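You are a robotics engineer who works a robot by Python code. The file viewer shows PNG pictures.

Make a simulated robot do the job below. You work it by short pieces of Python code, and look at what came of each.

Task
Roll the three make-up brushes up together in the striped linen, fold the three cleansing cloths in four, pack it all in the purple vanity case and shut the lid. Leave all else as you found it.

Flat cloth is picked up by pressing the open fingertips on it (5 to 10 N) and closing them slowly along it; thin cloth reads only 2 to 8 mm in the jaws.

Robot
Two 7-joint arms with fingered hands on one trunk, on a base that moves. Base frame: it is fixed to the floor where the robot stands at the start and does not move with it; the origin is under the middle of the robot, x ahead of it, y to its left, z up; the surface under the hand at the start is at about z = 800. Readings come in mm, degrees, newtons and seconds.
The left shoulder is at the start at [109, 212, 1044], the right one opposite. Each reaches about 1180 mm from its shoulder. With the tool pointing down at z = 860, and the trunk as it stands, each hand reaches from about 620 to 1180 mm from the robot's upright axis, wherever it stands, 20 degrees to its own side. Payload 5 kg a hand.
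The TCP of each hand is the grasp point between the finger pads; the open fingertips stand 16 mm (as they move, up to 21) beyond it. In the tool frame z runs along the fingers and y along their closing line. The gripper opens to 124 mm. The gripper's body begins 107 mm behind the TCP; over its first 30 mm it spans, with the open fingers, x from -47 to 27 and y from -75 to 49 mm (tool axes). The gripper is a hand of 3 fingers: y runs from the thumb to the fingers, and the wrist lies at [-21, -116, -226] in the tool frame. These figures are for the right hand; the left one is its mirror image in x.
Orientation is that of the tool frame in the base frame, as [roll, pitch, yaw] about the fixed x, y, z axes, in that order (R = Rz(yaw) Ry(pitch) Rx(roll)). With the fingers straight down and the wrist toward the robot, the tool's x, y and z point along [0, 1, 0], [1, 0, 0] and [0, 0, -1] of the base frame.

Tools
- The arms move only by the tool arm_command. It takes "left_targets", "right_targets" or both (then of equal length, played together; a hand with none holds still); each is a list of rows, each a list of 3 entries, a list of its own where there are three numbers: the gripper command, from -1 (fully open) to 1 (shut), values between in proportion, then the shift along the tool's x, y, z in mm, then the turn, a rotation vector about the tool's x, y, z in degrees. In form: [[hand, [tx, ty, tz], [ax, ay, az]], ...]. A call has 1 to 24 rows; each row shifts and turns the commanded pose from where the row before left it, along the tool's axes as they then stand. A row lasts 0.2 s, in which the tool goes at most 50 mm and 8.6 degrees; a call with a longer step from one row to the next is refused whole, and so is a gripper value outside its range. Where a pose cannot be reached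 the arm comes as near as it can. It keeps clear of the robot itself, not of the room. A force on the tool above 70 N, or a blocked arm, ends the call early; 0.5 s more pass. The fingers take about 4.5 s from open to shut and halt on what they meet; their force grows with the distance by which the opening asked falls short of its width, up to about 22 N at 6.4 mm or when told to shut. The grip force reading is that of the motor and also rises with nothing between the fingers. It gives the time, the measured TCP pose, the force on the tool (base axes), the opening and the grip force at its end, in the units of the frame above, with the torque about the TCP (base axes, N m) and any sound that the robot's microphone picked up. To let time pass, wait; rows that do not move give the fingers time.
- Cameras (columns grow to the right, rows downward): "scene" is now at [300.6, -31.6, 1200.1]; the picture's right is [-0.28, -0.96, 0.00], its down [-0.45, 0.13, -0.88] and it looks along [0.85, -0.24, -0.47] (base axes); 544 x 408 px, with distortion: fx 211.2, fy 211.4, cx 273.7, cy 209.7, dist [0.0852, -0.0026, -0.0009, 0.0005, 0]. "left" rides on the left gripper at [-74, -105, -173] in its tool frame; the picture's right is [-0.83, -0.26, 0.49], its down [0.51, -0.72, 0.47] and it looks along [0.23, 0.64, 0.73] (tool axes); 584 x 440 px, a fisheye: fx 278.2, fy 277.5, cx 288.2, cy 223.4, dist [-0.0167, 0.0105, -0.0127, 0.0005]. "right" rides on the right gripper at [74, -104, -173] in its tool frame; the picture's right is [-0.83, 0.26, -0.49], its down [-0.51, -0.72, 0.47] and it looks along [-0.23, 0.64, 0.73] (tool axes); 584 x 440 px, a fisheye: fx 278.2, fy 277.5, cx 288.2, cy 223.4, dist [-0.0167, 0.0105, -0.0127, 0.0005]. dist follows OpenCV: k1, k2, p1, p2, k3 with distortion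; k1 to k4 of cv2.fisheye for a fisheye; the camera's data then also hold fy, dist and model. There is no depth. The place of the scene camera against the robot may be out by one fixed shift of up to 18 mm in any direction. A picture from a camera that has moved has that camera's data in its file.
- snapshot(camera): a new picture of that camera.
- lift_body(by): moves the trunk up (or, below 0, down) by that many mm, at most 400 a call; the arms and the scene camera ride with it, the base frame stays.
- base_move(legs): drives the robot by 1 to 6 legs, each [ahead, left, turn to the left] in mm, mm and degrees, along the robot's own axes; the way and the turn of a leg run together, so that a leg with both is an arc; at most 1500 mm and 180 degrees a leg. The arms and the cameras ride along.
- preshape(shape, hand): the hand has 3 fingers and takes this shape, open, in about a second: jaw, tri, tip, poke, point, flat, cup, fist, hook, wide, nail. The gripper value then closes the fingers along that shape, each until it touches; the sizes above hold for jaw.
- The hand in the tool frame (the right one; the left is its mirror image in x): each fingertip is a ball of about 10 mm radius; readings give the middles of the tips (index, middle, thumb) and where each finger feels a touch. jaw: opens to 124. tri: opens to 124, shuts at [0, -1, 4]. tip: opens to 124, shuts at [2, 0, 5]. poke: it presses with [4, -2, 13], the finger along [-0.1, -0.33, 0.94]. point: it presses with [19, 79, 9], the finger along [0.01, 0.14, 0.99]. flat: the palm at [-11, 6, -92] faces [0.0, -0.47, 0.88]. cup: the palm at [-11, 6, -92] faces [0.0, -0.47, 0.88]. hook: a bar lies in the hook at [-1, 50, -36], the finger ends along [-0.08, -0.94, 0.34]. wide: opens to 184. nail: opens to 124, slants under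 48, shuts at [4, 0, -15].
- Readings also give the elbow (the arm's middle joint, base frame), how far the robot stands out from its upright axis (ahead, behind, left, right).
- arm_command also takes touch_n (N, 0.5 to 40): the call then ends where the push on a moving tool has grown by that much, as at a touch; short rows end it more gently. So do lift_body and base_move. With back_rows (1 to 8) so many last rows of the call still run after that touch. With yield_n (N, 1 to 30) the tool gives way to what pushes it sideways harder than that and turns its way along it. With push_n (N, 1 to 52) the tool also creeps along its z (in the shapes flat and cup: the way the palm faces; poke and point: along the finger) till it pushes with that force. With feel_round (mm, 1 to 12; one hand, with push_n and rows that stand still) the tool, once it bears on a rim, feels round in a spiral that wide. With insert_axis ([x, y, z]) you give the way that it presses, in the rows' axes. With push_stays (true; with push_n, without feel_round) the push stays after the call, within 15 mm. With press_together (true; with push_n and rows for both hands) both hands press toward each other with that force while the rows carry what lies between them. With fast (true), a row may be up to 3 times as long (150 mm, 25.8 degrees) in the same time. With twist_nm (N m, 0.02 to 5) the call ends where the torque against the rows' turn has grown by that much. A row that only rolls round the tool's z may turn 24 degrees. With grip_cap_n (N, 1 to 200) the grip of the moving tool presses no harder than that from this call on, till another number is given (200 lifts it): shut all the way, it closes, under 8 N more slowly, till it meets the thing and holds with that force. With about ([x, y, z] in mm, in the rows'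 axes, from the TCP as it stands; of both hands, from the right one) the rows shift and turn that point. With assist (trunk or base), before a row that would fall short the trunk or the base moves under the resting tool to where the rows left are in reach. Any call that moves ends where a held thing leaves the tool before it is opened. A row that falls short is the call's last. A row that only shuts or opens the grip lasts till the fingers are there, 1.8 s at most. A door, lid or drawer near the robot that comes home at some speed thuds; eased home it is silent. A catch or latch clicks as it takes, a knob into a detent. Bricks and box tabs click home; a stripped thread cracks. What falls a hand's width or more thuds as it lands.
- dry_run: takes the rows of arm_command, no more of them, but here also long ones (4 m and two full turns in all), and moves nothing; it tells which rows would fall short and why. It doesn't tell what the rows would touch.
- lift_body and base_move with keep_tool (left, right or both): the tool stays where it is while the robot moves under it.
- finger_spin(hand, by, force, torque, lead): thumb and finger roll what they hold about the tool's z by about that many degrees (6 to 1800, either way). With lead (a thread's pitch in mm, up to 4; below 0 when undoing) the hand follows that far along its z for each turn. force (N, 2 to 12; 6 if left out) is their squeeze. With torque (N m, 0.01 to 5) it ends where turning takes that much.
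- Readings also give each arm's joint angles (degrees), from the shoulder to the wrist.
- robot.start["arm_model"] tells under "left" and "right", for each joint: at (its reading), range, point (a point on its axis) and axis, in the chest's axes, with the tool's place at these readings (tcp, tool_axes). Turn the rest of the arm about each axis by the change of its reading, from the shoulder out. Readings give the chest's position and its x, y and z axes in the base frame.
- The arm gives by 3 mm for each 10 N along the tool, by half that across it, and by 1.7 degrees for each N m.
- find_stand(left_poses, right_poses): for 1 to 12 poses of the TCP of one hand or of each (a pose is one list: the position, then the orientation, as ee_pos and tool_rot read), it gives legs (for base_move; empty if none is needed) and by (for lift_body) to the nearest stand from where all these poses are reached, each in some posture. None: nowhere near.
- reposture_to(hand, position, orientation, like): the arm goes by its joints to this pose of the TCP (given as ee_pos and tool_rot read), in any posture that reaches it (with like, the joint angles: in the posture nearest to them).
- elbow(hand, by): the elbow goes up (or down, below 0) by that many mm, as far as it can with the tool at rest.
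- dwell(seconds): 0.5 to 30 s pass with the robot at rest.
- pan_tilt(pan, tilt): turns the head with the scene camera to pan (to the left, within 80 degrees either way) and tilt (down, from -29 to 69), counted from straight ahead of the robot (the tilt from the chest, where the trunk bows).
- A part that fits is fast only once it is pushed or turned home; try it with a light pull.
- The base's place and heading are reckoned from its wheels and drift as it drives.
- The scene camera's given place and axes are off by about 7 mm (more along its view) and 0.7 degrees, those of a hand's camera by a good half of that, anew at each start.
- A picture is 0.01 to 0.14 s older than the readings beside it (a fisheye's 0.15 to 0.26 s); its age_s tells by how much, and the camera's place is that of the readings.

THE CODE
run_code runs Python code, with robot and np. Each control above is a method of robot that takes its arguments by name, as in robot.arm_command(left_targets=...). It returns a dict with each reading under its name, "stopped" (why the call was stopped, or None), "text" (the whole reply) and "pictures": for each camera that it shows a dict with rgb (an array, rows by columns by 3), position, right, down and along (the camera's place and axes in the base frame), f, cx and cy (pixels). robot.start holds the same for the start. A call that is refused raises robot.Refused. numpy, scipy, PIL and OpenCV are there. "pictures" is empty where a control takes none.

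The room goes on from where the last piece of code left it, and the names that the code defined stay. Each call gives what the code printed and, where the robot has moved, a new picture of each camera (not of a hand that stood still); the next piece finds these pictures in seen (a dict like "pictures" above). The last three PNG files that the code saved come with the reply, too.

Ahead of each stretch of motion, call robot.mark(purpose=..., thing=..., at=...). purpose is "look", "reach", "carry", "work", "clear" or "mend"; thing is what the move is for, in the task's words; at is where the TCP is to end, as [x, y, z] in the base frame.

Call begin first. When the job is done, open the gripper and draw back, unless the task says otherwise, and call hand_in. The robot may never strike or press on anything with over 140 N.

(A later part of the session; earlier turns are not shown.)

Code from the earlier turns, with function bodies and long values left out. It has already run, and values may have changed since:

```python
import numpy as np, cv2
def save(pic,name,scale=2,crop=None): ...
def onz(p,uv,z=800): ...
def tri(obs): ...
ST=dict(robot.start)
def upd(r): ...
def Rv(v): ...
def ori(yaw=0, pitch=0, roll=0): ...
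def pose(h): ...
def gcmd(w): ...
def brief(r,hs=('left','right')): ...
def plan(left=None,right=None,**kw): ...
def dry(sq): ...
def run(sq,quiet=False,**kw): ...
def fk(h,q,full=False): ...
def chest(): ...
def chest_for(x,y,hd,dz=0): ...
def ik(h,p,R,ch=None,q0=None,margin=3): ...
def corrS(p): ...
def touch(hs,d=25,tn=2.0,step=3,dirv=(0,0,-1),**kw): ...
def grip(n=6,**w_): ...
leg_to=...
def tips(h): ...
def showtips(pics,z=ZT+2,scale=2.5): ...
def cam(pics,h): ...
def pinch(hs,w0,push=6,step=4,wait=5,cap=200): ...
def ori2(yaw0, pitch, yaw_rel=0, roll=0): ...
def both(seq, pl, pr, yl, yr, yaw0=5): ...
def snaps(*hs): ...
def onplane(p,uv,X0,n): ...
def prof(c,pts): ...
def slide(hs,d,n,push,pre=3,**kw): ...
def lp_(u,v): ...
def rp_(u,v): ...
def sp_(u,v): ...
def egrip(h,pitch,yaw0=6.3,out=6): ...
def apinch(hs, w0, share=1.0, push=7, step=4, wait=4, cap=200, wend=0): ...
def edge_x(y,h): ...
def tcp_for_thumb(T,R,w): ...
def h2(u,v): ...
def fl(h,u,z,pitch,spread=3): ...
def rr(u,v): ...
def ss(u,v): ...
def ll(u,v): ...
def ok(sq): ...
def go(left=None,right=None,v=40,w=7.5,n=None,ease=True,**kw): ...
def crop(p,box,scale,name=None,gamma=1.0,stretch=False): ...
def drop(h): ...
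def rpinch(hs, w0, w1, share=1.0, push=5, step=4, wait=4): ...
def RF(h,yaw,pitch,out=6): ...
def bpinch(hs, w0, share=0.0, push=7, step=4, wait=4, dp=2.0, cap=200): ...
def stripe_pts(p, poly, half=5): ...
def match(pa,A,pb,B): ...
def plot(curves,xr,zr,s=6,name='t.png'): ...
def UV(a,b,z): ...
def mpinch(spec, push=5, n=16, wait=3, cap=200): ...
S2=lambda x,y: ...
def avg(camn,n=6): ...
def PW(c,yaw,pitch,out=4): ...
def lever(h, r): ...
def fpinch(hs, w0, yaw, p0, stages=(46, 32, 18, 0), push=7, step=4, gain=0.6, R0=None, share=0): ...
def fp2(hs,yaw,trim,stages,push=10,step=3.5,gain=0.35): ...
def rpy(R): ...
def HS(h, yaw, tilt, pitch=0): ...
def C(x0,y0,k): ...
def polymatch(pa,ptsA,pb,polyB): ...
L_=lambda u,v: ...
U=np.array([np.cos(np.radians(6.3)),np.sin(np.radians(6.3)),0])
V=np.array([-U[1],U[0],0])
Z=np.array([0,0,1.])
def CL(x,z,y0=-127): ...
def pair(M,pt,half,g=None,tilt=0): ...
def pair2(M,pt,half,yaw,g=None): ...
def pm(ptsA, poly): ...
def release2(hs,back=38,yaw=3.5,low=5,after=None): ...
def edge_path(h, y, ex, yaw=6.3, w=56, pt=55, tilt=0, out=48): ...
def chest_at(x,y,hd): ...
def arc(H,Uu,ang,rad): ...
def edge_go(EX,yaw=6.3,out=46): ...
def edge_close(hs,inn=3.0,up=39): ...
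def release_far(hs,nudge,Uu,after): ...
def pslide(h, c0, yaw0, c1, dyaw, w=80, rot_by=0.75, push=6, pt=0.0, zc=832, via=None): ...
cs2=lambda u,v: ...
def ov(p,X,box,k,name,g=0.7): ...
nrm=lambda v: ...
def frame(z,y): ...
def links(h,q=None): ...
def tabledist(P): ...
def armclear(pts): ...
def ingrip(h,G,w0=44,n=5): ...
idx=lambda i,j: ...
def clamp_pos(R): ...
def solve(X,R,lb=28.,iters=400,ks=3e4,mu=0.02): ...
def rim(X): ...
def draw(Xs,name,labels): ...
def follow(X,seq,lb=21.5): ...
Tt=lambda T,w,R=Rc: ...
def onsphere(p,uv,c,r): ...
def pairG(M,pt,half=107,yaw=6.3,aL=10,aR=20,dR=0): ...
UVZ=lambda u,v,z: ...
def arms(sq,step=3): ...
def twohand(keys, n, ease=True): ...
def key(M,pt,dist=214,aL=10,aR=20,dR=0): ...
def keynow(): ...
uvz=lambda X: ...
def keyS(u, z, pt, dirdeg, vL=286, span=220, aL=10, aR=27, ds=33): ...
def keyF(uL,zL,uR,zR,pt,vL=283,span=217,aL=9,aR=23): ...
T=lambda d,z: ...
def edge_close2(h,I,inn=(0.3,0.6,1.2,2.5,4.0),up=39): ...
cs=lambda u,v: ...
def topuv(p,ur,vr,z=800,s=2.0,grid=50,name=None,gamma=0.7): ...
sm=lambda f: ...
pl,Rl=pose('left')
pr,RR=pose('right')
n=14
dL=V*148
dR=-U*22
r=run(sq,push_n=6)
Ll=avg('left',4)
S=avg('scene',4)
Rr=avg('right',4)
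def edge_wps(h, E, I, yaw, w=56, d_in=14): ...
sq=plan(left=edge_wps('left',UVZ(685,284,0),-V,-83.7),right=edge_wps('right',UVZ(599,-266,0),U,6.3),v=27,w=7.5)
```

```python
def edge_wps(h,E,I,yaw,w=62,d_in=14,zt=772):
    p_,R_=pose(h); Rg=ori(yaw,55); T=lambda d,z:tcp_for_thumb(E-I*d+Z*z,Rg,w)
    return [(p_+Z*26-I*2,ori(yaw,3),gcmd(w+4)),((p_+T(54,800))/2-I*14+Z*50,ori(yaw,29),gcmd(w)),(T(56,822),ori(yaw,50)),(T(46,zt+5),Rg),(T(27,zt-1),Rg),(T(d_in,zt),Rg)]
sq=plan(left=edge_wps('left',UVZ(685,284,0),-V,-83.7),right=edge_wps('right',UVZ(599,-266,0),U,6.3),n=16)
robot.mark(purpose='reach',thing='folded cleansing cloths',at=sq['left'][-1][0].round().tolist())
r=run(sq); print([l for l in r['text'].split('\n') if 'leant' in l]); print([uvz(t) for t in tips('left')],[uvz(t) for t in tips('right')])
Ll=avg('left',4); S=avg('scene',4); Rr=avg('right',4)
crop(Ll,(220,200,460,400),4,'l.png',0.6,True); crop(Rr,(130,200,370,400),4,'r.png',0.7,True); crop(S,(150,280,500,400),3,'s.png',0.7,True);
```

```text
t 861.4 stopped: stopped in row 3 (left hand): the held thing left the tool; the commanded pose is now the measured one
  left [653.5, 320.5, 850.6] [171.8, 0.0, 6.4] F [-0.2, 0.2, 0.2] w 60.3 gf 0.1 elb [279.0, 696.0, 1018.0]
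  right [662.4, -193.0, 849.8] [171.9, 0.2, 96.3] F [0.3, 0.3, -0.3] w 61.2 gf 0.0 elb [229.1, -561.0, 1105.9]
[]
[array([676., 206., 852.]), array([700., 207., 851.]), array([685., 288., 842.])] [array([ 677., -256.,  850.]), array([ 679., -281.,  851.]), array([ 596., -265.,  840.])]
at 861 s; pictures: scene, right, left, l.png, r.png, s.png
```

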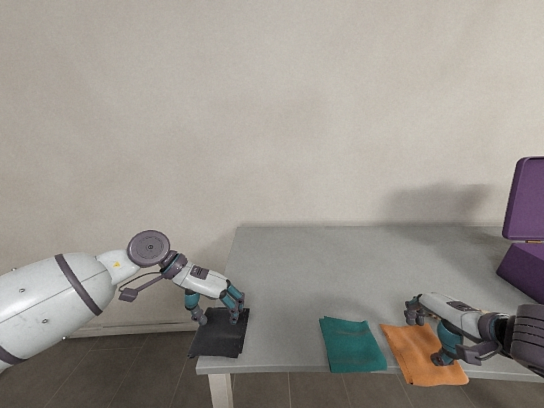

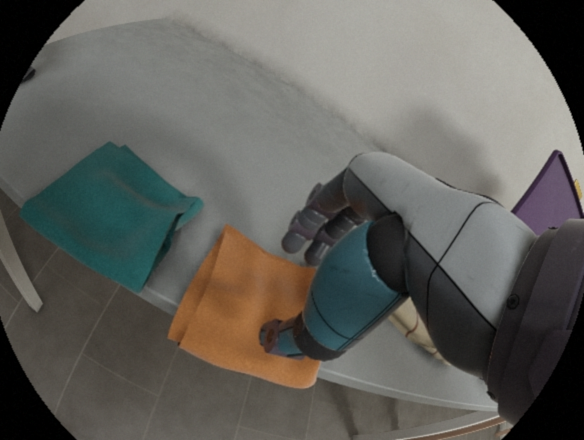

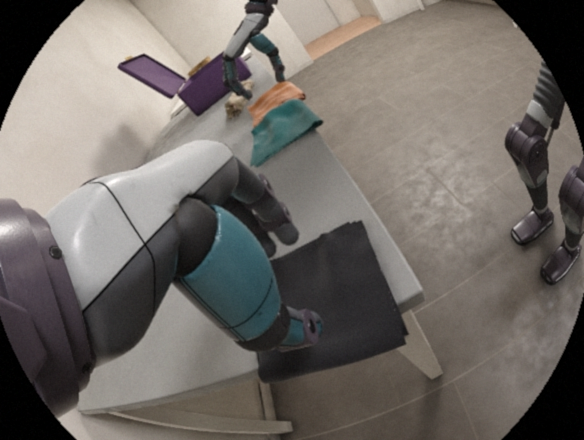

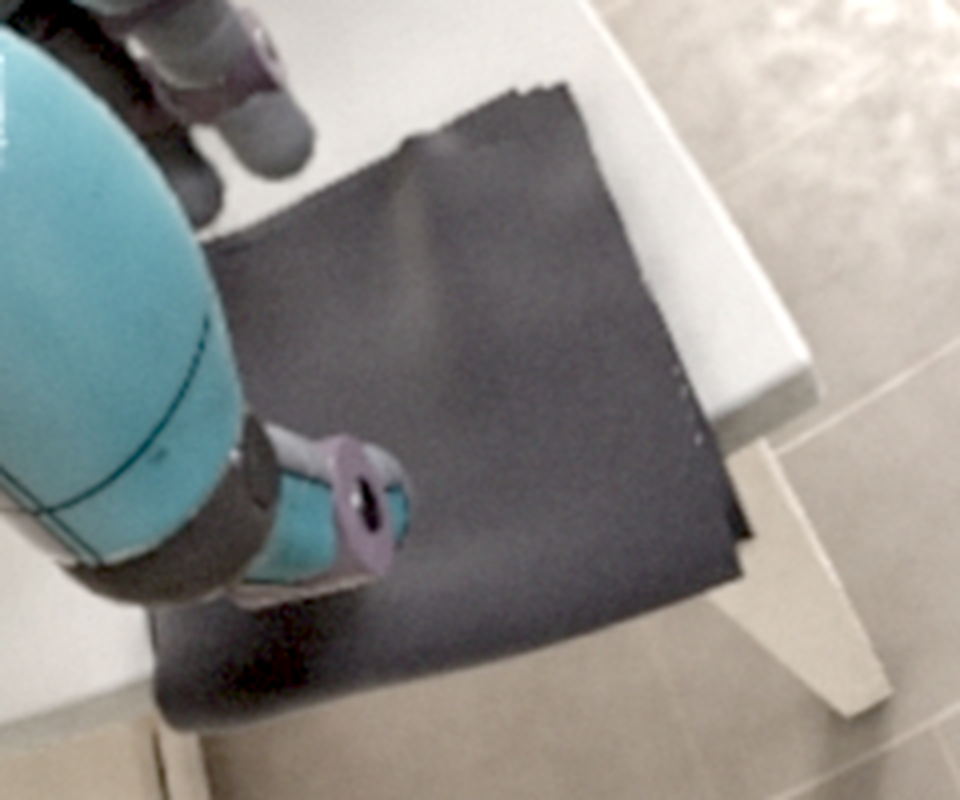

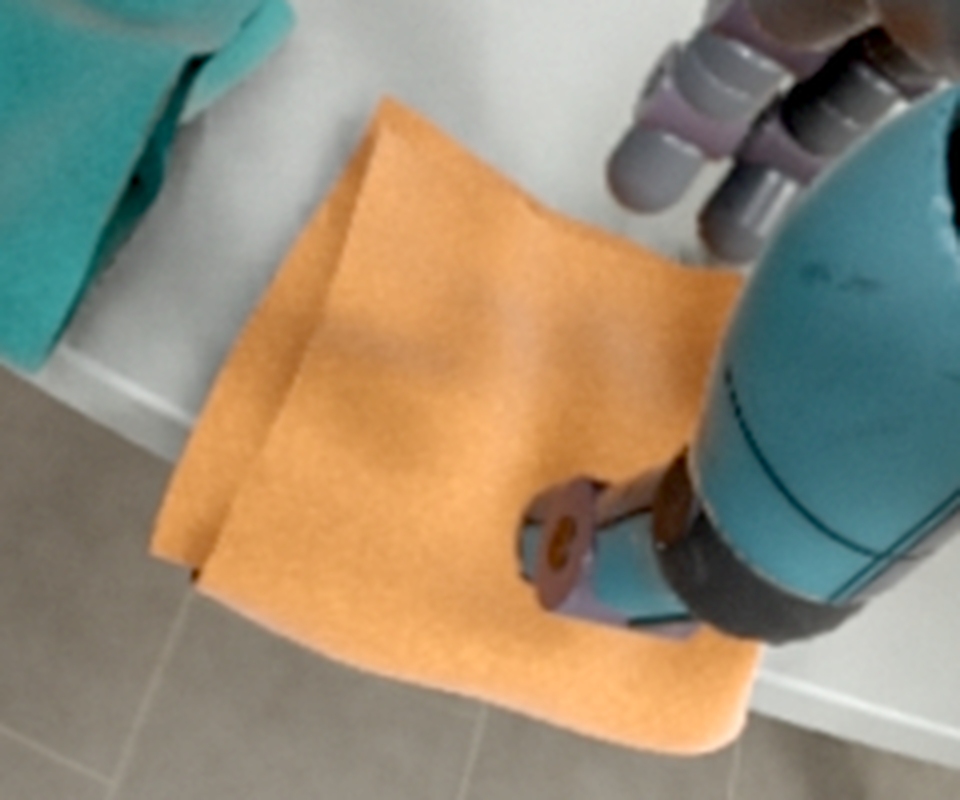

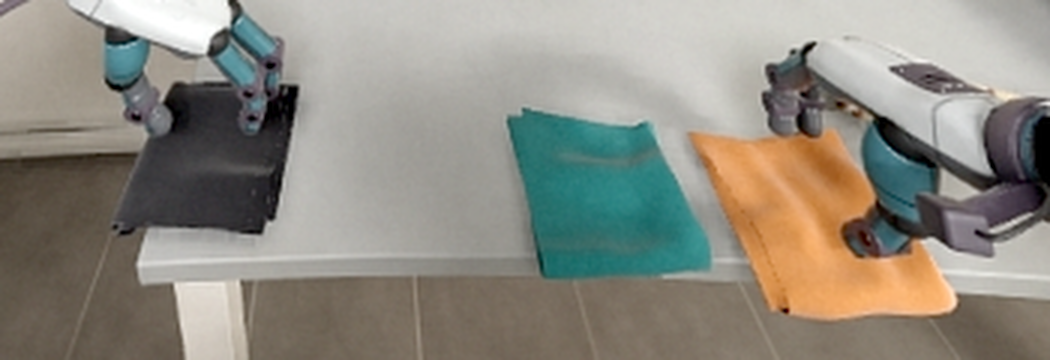

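```python
def edge_wps2(h,E,I,yaw,out,w=62,d_in=14,zt=772):
    p_,R_=pose(h); Rg=ori(yaw,55); T=lambda d,z:tcp_for_thumb(E-I*d+Z*z,Rg,w)
    return [((p_+T(out+8,800))/2-I*16+Z*30,ori(yaw,31),gcmd(w+3)),(T(out+10,822),ori(yaw,50),gcmd(w)),(T(out,zt+3),Rg),(T(29,zt-2),Rg),(T(d_in,zt),Rg)]
sq=plan(left=edge_wps2('left',UVZ(685,284,0),-V,-83.7,50),right=edge_wps2('right',UVZ(599,-266,0),U,6.3,57,d_in=16,zt=769),n=14)
if ok(sq): r=run(sq); print([l for l in r['text'].split('\n') if 'leant' in l]); print([uvz(t) for t in tips('left')],[uvz(t) for t in tips('right')])
Ll=avg('left',4); S=avg('scene',4); Rr=avg('right',4)
crop(Ll,(220,200,460,400),4,'l.png',0.6,True); crop(Rr,(130,200,370,400),4,'r.png',0.7,True); crop(S,(150,280,500,400),3,'s.png',0.7,True);
```

```text
t 864.7 stopped: None
  left [649.4, 350.5, 807.6] [125.2, -0.1, 6.3] F [-1.1, 0.6, 0.1] w 61.9 gf 0.1 elb [208.1, 658.0, 907.1]
  right [629.4, -197.9, 804.2] [125.1, 0.1, 96.2] F [0.9, 0.1, -0.5] w 62.7 gf 0.1 elb [181.1, -564.1, 1073.9]
[]
[array([675., 250., 838.]), array([699., 249., 838.]), array([684., 299., 772.])] [array([ 631., -256.,  835.]), array([ 632., -282.,  835.]), array([ 583., -266.,  767.])]
at 865 s; pictures: scene, right, left, l.png, r.png, s.png
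```

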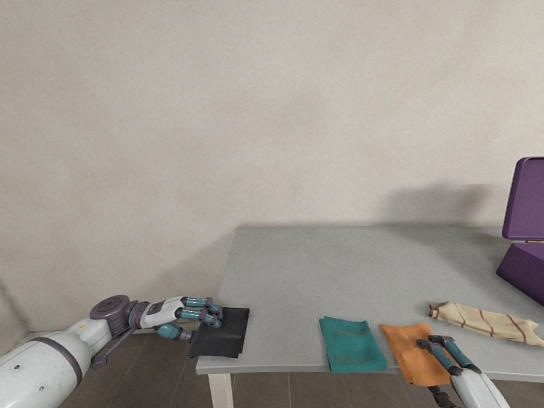

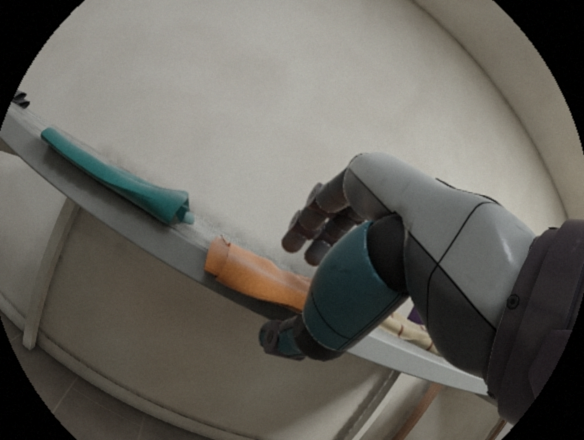

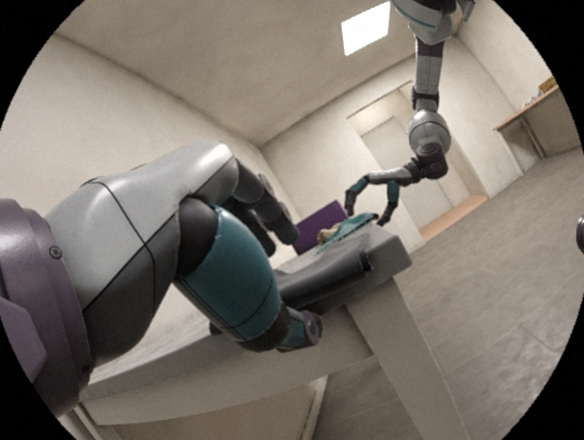

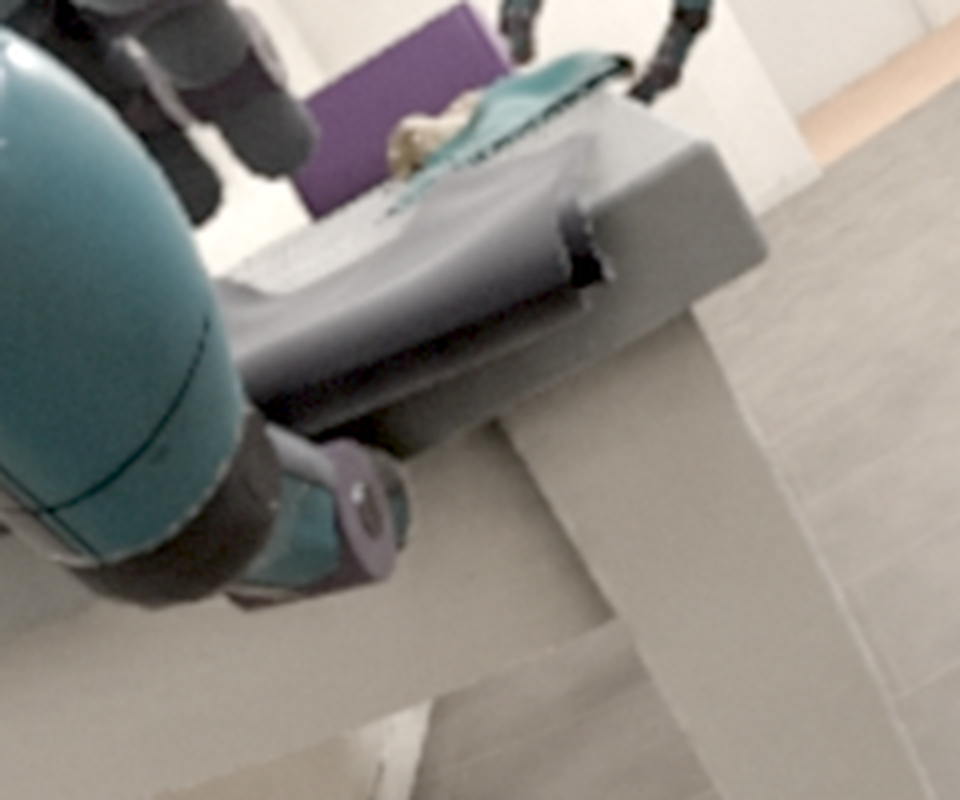

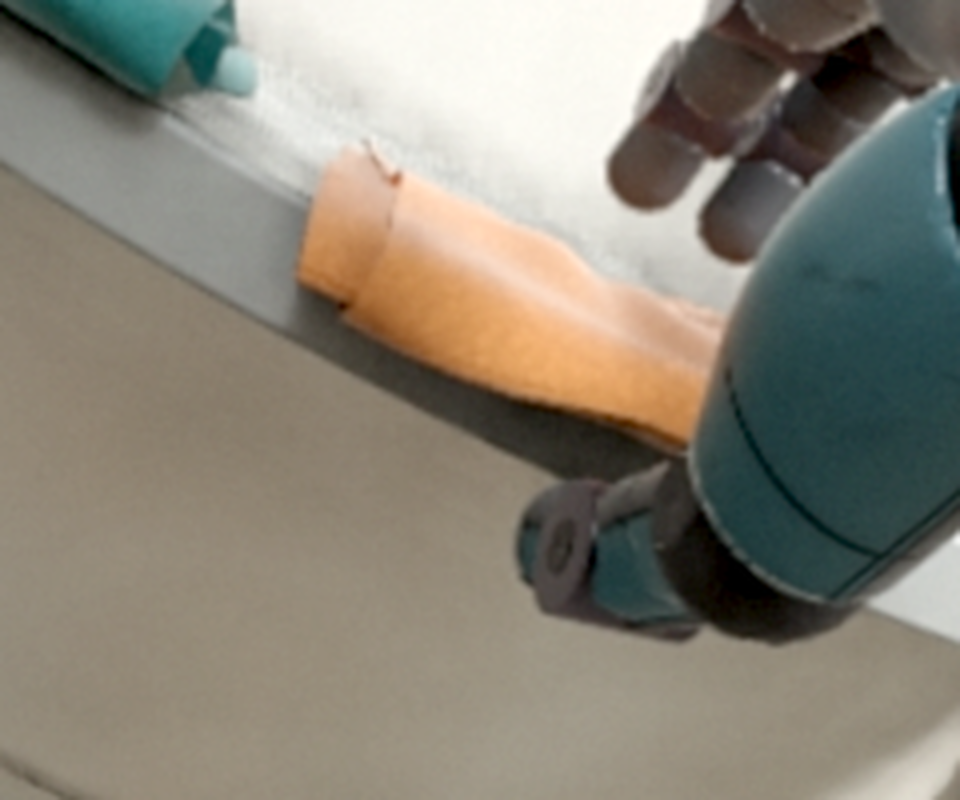

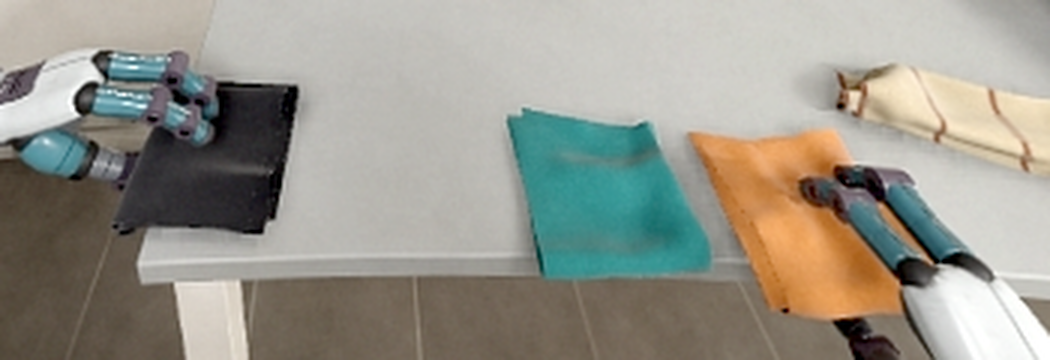

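```python
def close_rows(h,I,inn,ztop=802):
    p_,R_=pose(h); up=ztop-tips(h)[2][2]
    s=[(p_+I*inn*k+Z*up*f,R_,gcmd(w)) for k,f,w in ((.1,.1,62),(.25,.35,62),(.5,.65,60),(.8,.9,58),(1,1,56))]; p1=s[-1][0]
    s+=[(p1-R_[:,1]*k+Z*dz+I*dx,R_,gcmd(x)) for k,dz,dx,x in ((0,2,0,48),(1,3,1,40),(3,3,2,32),(5,3,3,24),(7,3,4,16),(8,3,4,8))]
    return s+[(s[-1][0],R_,1.0)]*3
r=run({'left':close_rows('left',-V,4),'right':close_rows('right',U,2)},quiet=True)
if min(ST['left_grip_force'],ST['right_grip_force'])<18 and not r['stopped']: r=run({h:[(*pose(h),1.0)]*3 for h in('left','right')},quiet=True)
brief(r)
Ll=avg('left',4); S=avg('scene',4); Rr=avg('right',4)
crop(Ll,(220,200,460,400),4,'l.png',0.6,True); crop(Rr,(130,200,370,400),4,'r.png',0.7,True); crop(S,(150,280,500,400),3,'s.png',0.7,True);
```

```text
t 870.1 stopped: None
  left [650.2, 347.9, 834.6] [125.1, -0.1, 6.3] F [-0.7, 0.7, 0.2] w 3.5 gf 22.3 elb [208.1, 665.8, 914.9]
  right [630.9, -197.6, 835.2] [125.1, 0.1, 96.2] F [1.0, 0.4, -0.4] w 0.0 gf 22.3 elb [182.1, -570.0, 1096.0]
at 870 s; pictures: scene, right, left, l.png, r.png, s.png
```

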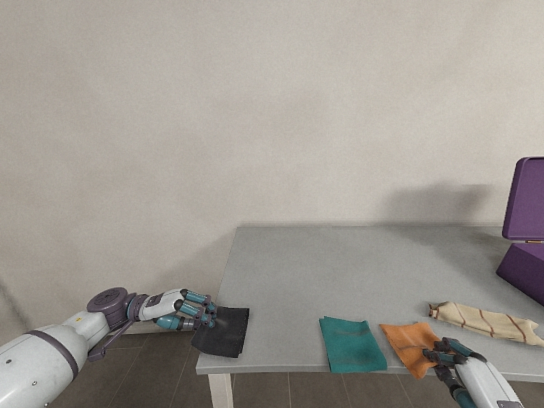

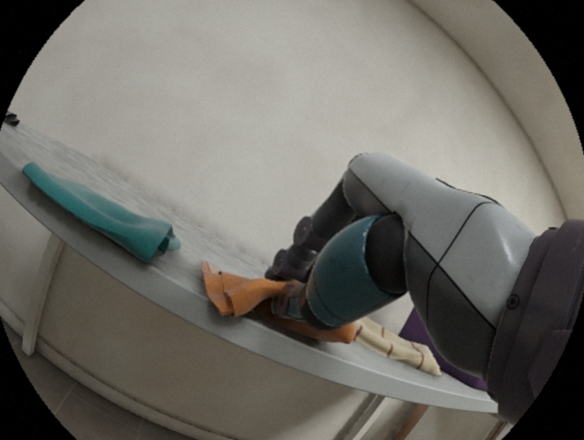

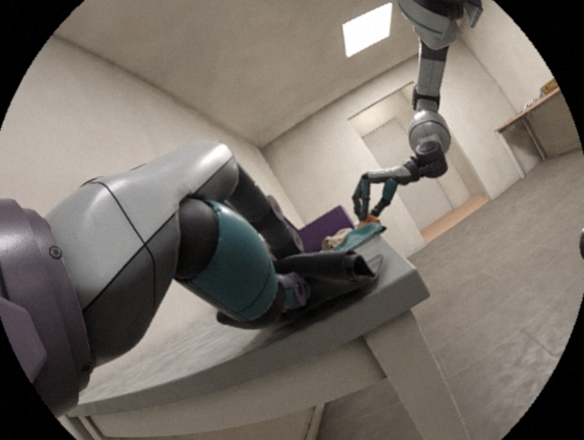

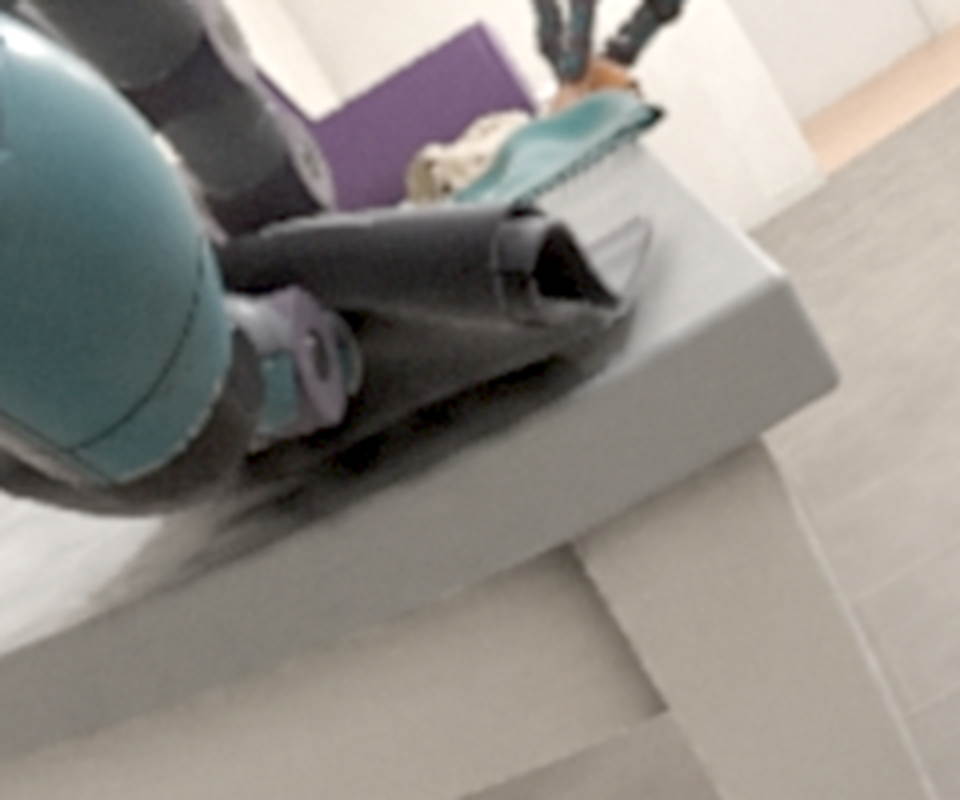

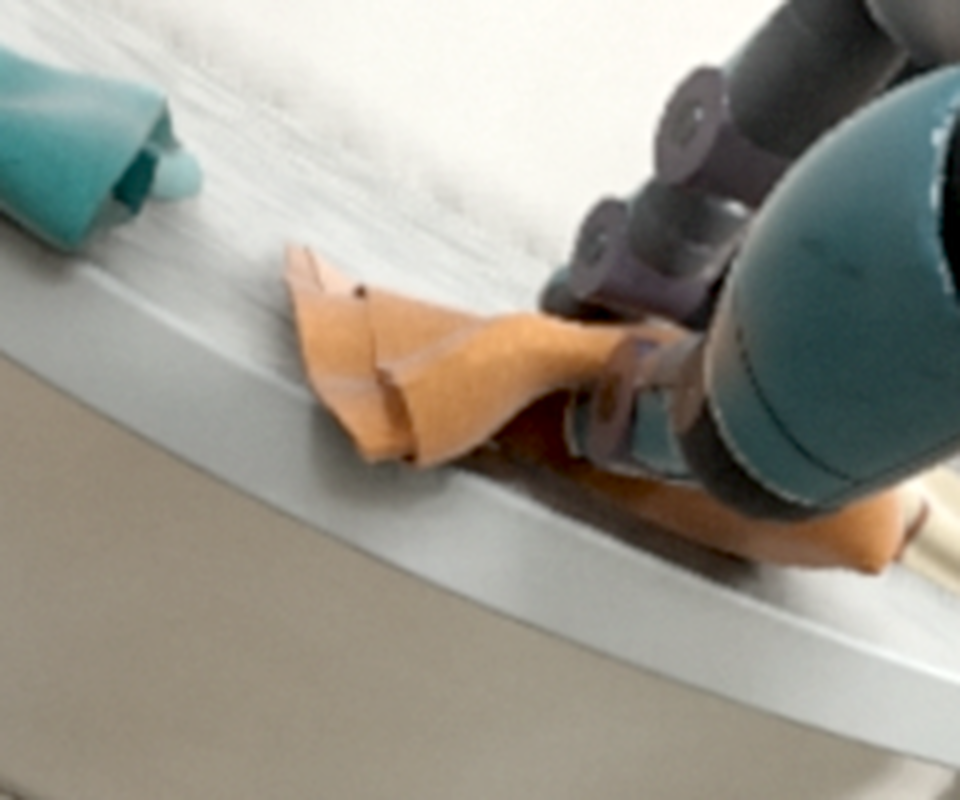

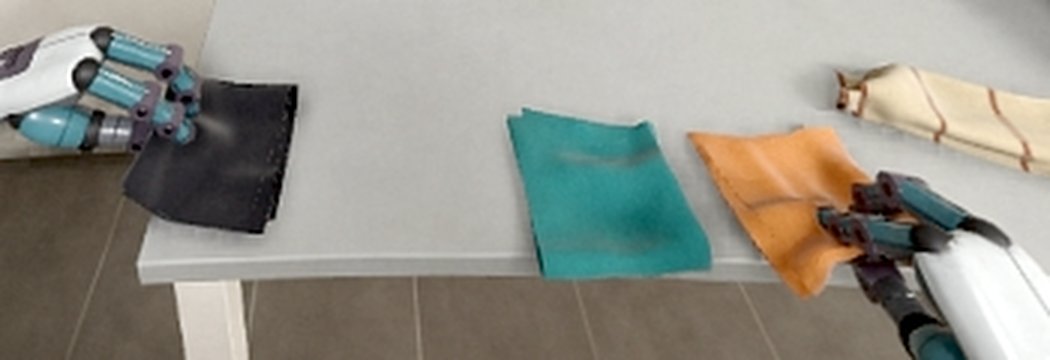

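```python
pl,Rl=pose('left'); pr,RR=pose('right')
WL=[(pl-V*14+Z*45,ori(-83.7,44)),(pl-V*55+Z*110+U*8,ori(-83.7,25)),(UVZ(720,180,1085),ori(-83.7,12))]
WR=[(pr+U*14+Z*45,ori(6.3,44)),(pr+U*55+Z*110,ori(6.3,25)),(UVZ(720,-200,1085),ori(6.3,12))]
sq=plan(left=WL,right=WR,v=26,w=6); arms(sq,4)
robot.mark(purpose='carry',thing='folded cleansing cloths',at=WL[-1][0].round().tolist())
if ok(sq): r=run(sq)
r=upd(robot.pan_tilt(pan=-28,tilt=34))
S=avg('scene',4); save(S,'s.png',2); print(ST['stands out'])
```

```text
3  left err 0.0 elb [240. 698. 984.] tab 251 right err 0.0 elb [ 193. -579. 1166.] tab 256 gap 510.0
7  left err 0.0 elb [ 309.  688. 1040.] tab 338 right err 0.0 elb [ 246. -561. 1130.] tab 345 gap 457.0
11  left err 0.0 elb [ 368.  663. 1095.] tab 436 right err 0.0 elb [ 350. -507. 1102.] tab 412 gap 388.0
-1  left err 0.0 elb [ 374.  660. 1102.] tab 442 right err 0.0 elb [ 362. -500. 1102.] tab 410 gap 380.0
t 874.0 stopped: None
  left [696.0, 258.0, 1084.7] [167.8, 0.1, 6.3] F [-0.2, 0.0, 0.2] w 3.4 gf 22.3 elb [371.0, 664.0, 1111.9]
  right [736.5, -120.9, 1086.4] [167.4, -0.1, 96.6] F [0.1, -0.3, -0.3] w 0.0 gf 21.8 elb [361.1, -496.9, 1090.1]
[790.0, 270.0, 620.0, 720.0]
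at 876 s; pictures: scene, right, left, s.png
```

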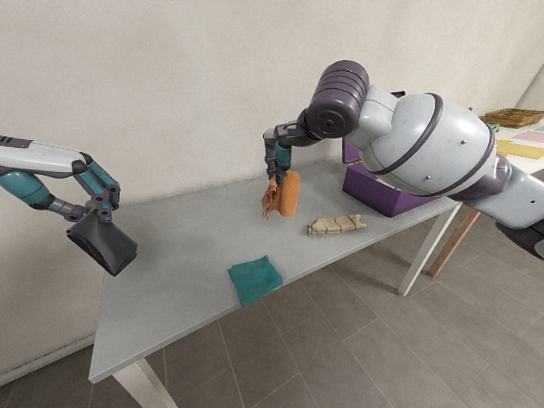

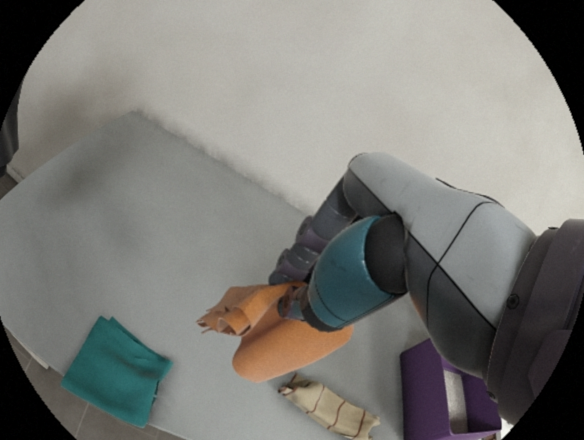

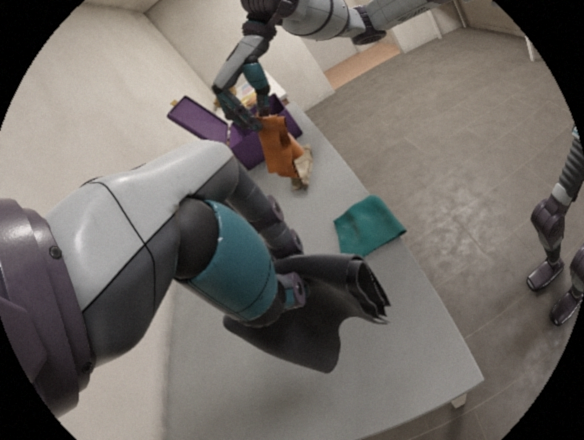

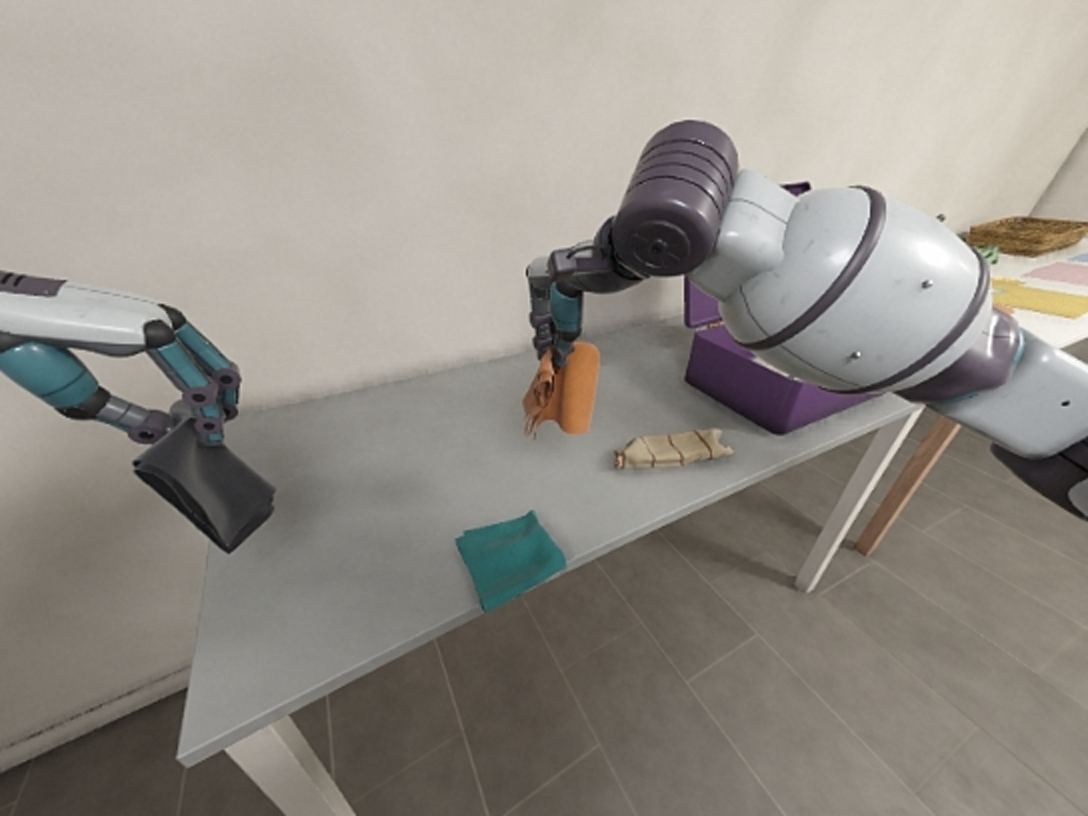

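```python
b=UVZ(12,-720,0); leg=leg_to(b[0],b[1],6.3); print(leg)
robot.mark(purpose='carry',thing='folded cleansing cloths',at=UVZ(720,-1010,1085).round().tolist())
r=upd(robot.base_move(legs=[leg])); brief(r); print(ST['robot x, y, heading'])
r=upd(robot.pan_tilt(pan=-8,tilt=30))
S=avg('scene',6); Ll=avg('left',4); Rr=avg('right',4); save(S,'s.png',2); save(Rr,'r.png',2); save(Ll,'l.png',2)
```

```text
[1.0643148751138138, -809.9880797395703, 0.20000000000000018]
t 883.2 stopped: None
  left [780.6, -530.4, 1084.8] [167.8, 0.1, 6.3] F [-0.5, 0.1, 0.1] w 3.4 gf 21.7 elb [456.0, -124.0, 1112.0]
  right [821.1, -909.5, 1085.7] [167.4, -0.1, 96.6] F [0.1, 0.1, -0.4] w 0.0 gf 22.0 elb [444.7, -1286.0, 1090.1]
[85.7, -695.6, 6.1]
at 885 s; pictures: scene, right, left, s.png, r.png, l.png
```

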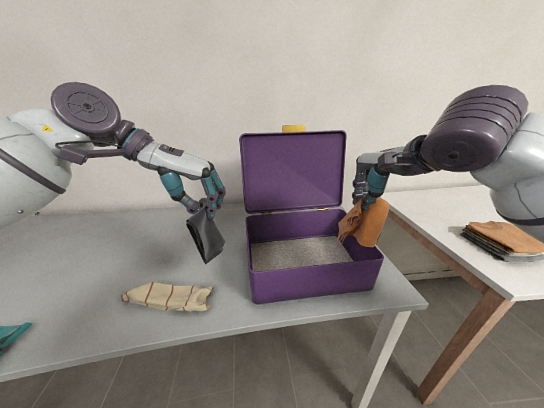

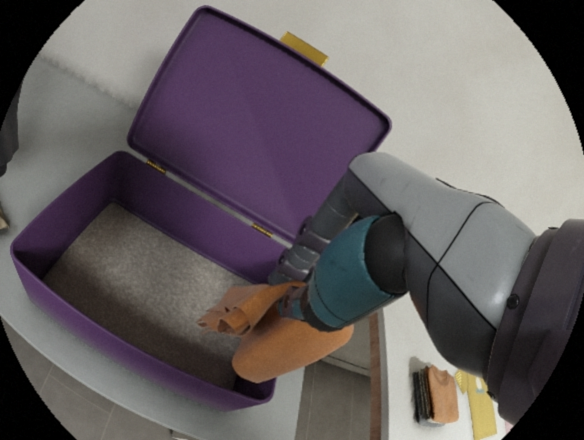

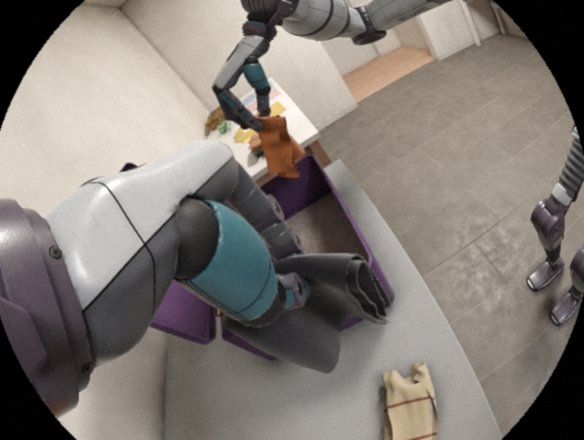

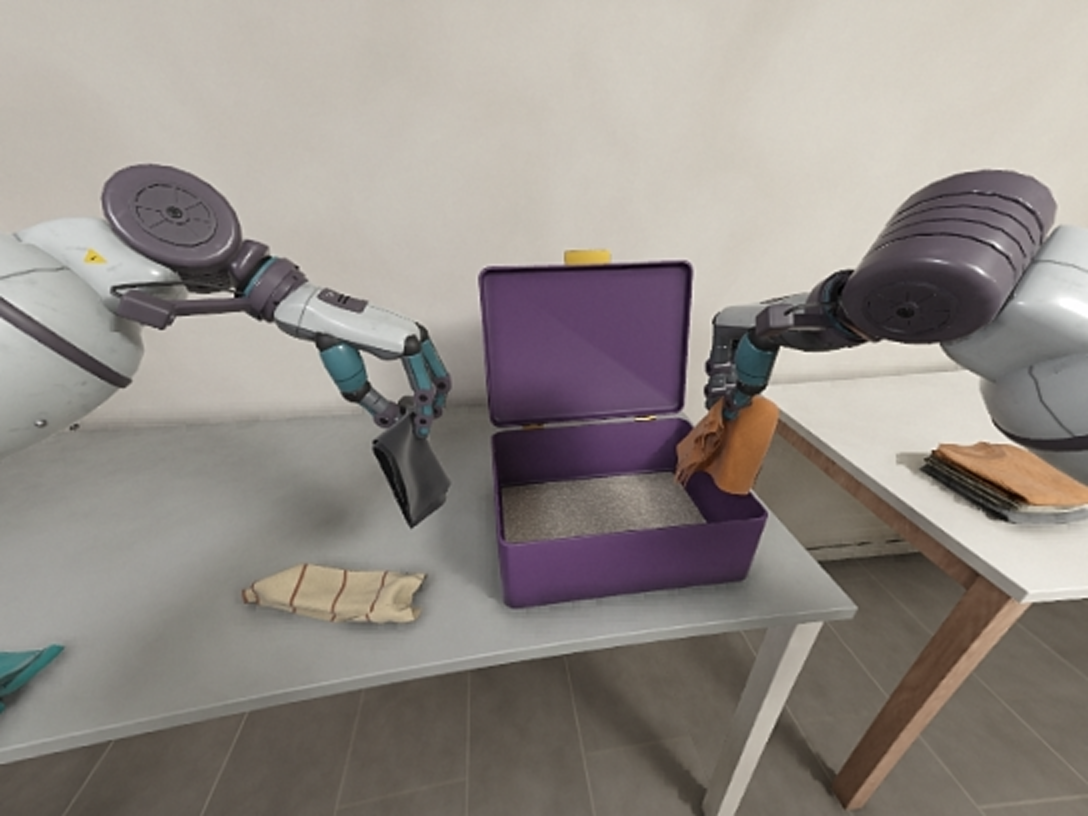

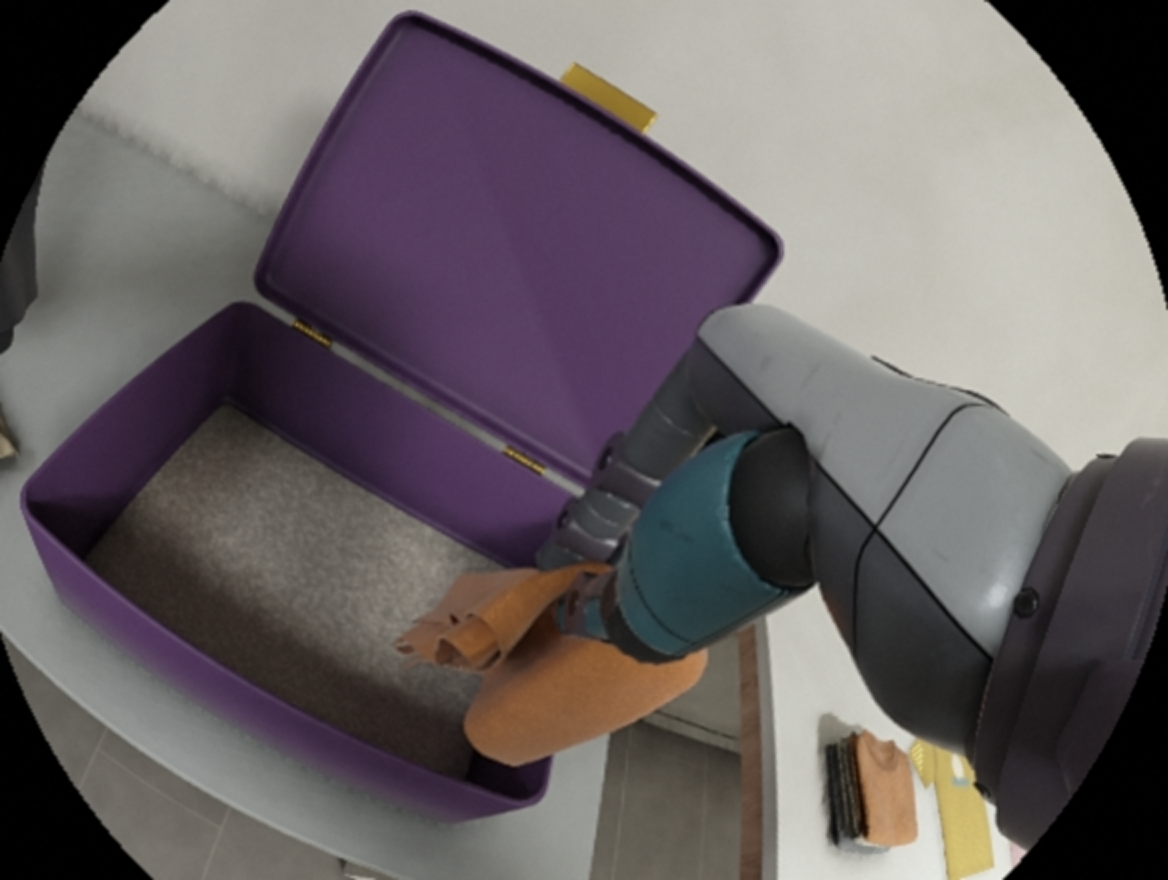

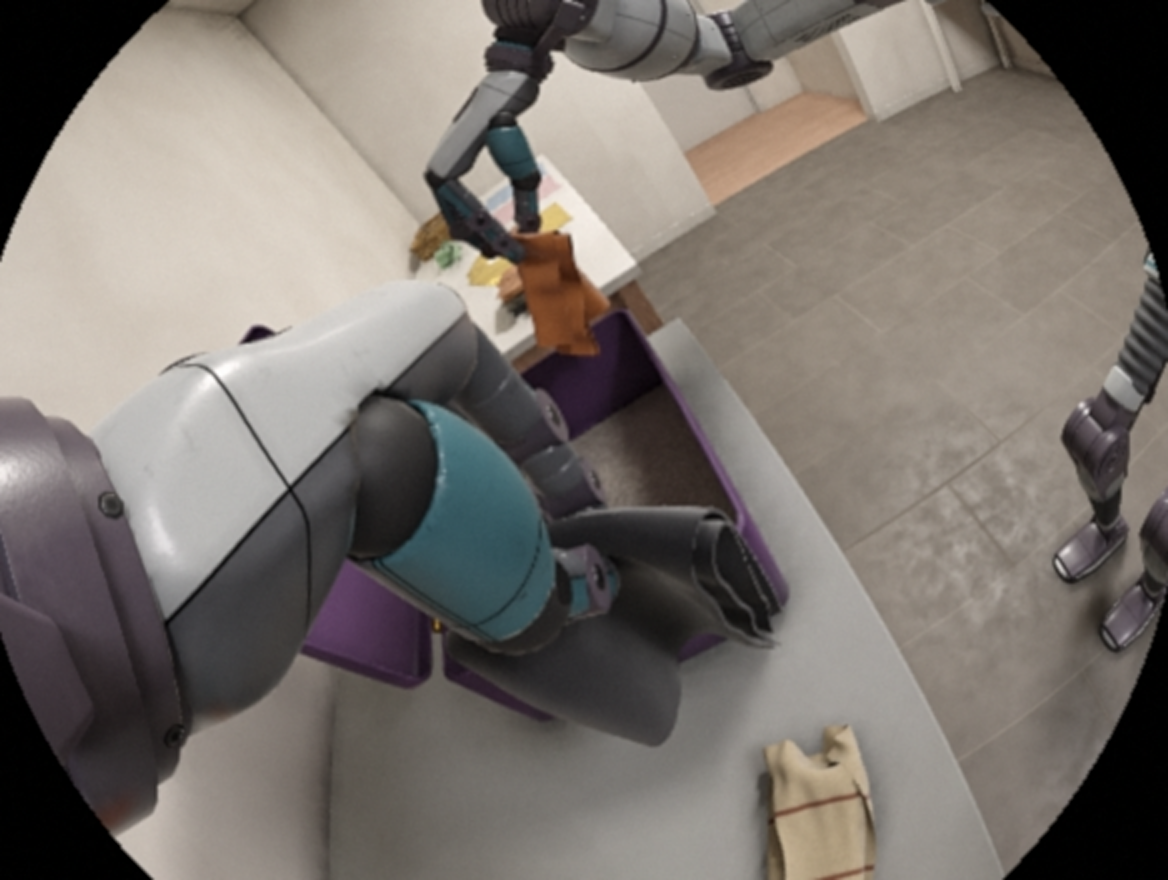

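```python
c2=C(0,0,2)
# scene offset from the hands' tips
ov(S,np.vstack([tips('left'),tips('right')]),(170,150,400,300),5,'s.png',0.7)
for nm,a,b in [('rim NL',(24,497),(500,543)),('rim FL',(237,304),(493,435)),('rim NR',(541,798),(767,515)),('floor FL',(225,405),(502,488)),('lid LL',(258,284),(493,424)),('lid TL',(405,13),(481,268)),('lid TR',(781,246),(691,262)),('tab L',(575,64),(564,251)),('tab R',(657,113),(610,250)),('hinge L',(312,333),(533,427)),('hinge R',(524,459),(646,418))]:
    X,e=tri([(Rr,c2(*a)),(S,c2(b[0]-4,b[1]))]); print(nm,uvz(X),e)
print('bottom',[uvz(onz(S,c2(a[0]-4,a[1]),797)[0]) for a in [(510,607),(745,581),(250,718),(600,650),(856,608)]])
print('bottom R',[uvz(onz(Rr,c2(*a),797)[0]) for a in [(60,600),(450,821)]])
print('L cam',[uvz(onz(Ll,c2(*a),z)[0]) for a,z in [((622,311),925),((445,672),925),((680,320),797),((790,600),797)]])
```

```text
rim NL [ 673. -705.  922.] [2.4, 2.4]
rim FL [ 929. -703.  923.] [4.3, 4.3]
rim NR [  674. -1075.   925.] [0.4, 0.4]
floor FL [ 925. -712.  802.] [4.0, 4.0]
lid LL [ 957. -703.  931.] [3.4, 3.4]
lid TL [1029. -703. 1191.] [5.4, 5.4]
lid TR [ 1038. -1075.  1190.] [4.1, 4.1]
tab L [1052. -847. 1214.] [2.9, 2.9]
tab R [1038. -925. 1216.] [2.7, 2.7]
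hinge L [ 945. -777.  925.] [3.1, 3.1]
hinge R [ 936. -993.  934.] [1.8, 1.8]
bottom [array([ 671., -711.,  797.]), array([  668., -1069.,   797.]), array([ 585., -416.,  797.]), array([ 593., -825.,  797.]), array([  610., -1197.,   797.])]
bottom R [array([ 662., -715.,  797.]), array([  667., -1066.,   797.])]
L cam [array([  667., -1073.,   925.]), array([ 931., -713.,  925.]), array([  605., -1197.,   797.]), array([ 661., -711.,  797.])]
at 885 s; pictures: s.png
```

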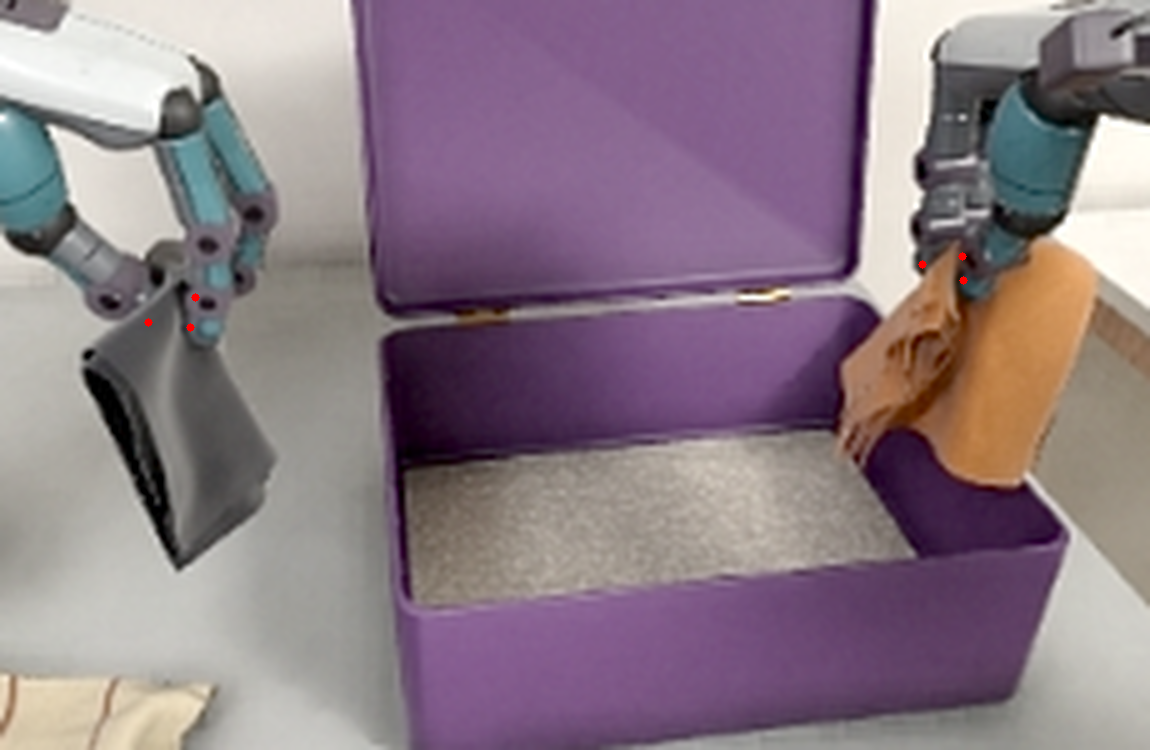

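```python
topuv(Rr,(620,980),(-1120,-660),z=923,s=2,name='t.png')
WR=[(UVZ(785,-988,1062),ori(6.3,-14)),(UVZ(800,-988,985),ori(6.3,-38))]
sq=plan(right=WR,v=24,w=6); arms(sq,3)
print(ik('right',UVZ(797,-988,838),ori(6.3,-46))[:3])
robot.mark(purpose='carry',thing='orange cleansing cloth',at=UVZ(797,-988,838).round().tolist())
if ok(sq): r=run(sq)
S=avg('scene',5); Ll=avg('left',4); Rr=avg('right',4); crop(S,(230,160,420,310),6,'s.png',0.7); crop(Rr,(60,150,420,440),3,'r.png',0.7);
```

```text
2  right err 0.0 elb [  515. -1230.  1091.] tab 367
5  right err 0.0 elb [  564. -1175.  1098.] tab 344
8  right err 0.0 elb [  591. -1131.  1090.] tab 320
-1  right err 0.0 elb [  594. -1125.  1088.] tab 316
(array([  90.9,   33.1,  -50.8,   67.2,   62.7, -107.7,   23.8]), np.float64(0.0020221661914418244), np.float64(0.0012680062732792576))
t 887.1 stopped: None
  right [903.1, -894.6, 984.1] [-142.0, 0.0, 96.2] F [-0.5, -0.2, -0.1] w 0.0 gf 22.3 elb [592.0, -1145.1, 1128.0]
at 888 s; pictures: scene, right, t.png, s.png, r.png
```

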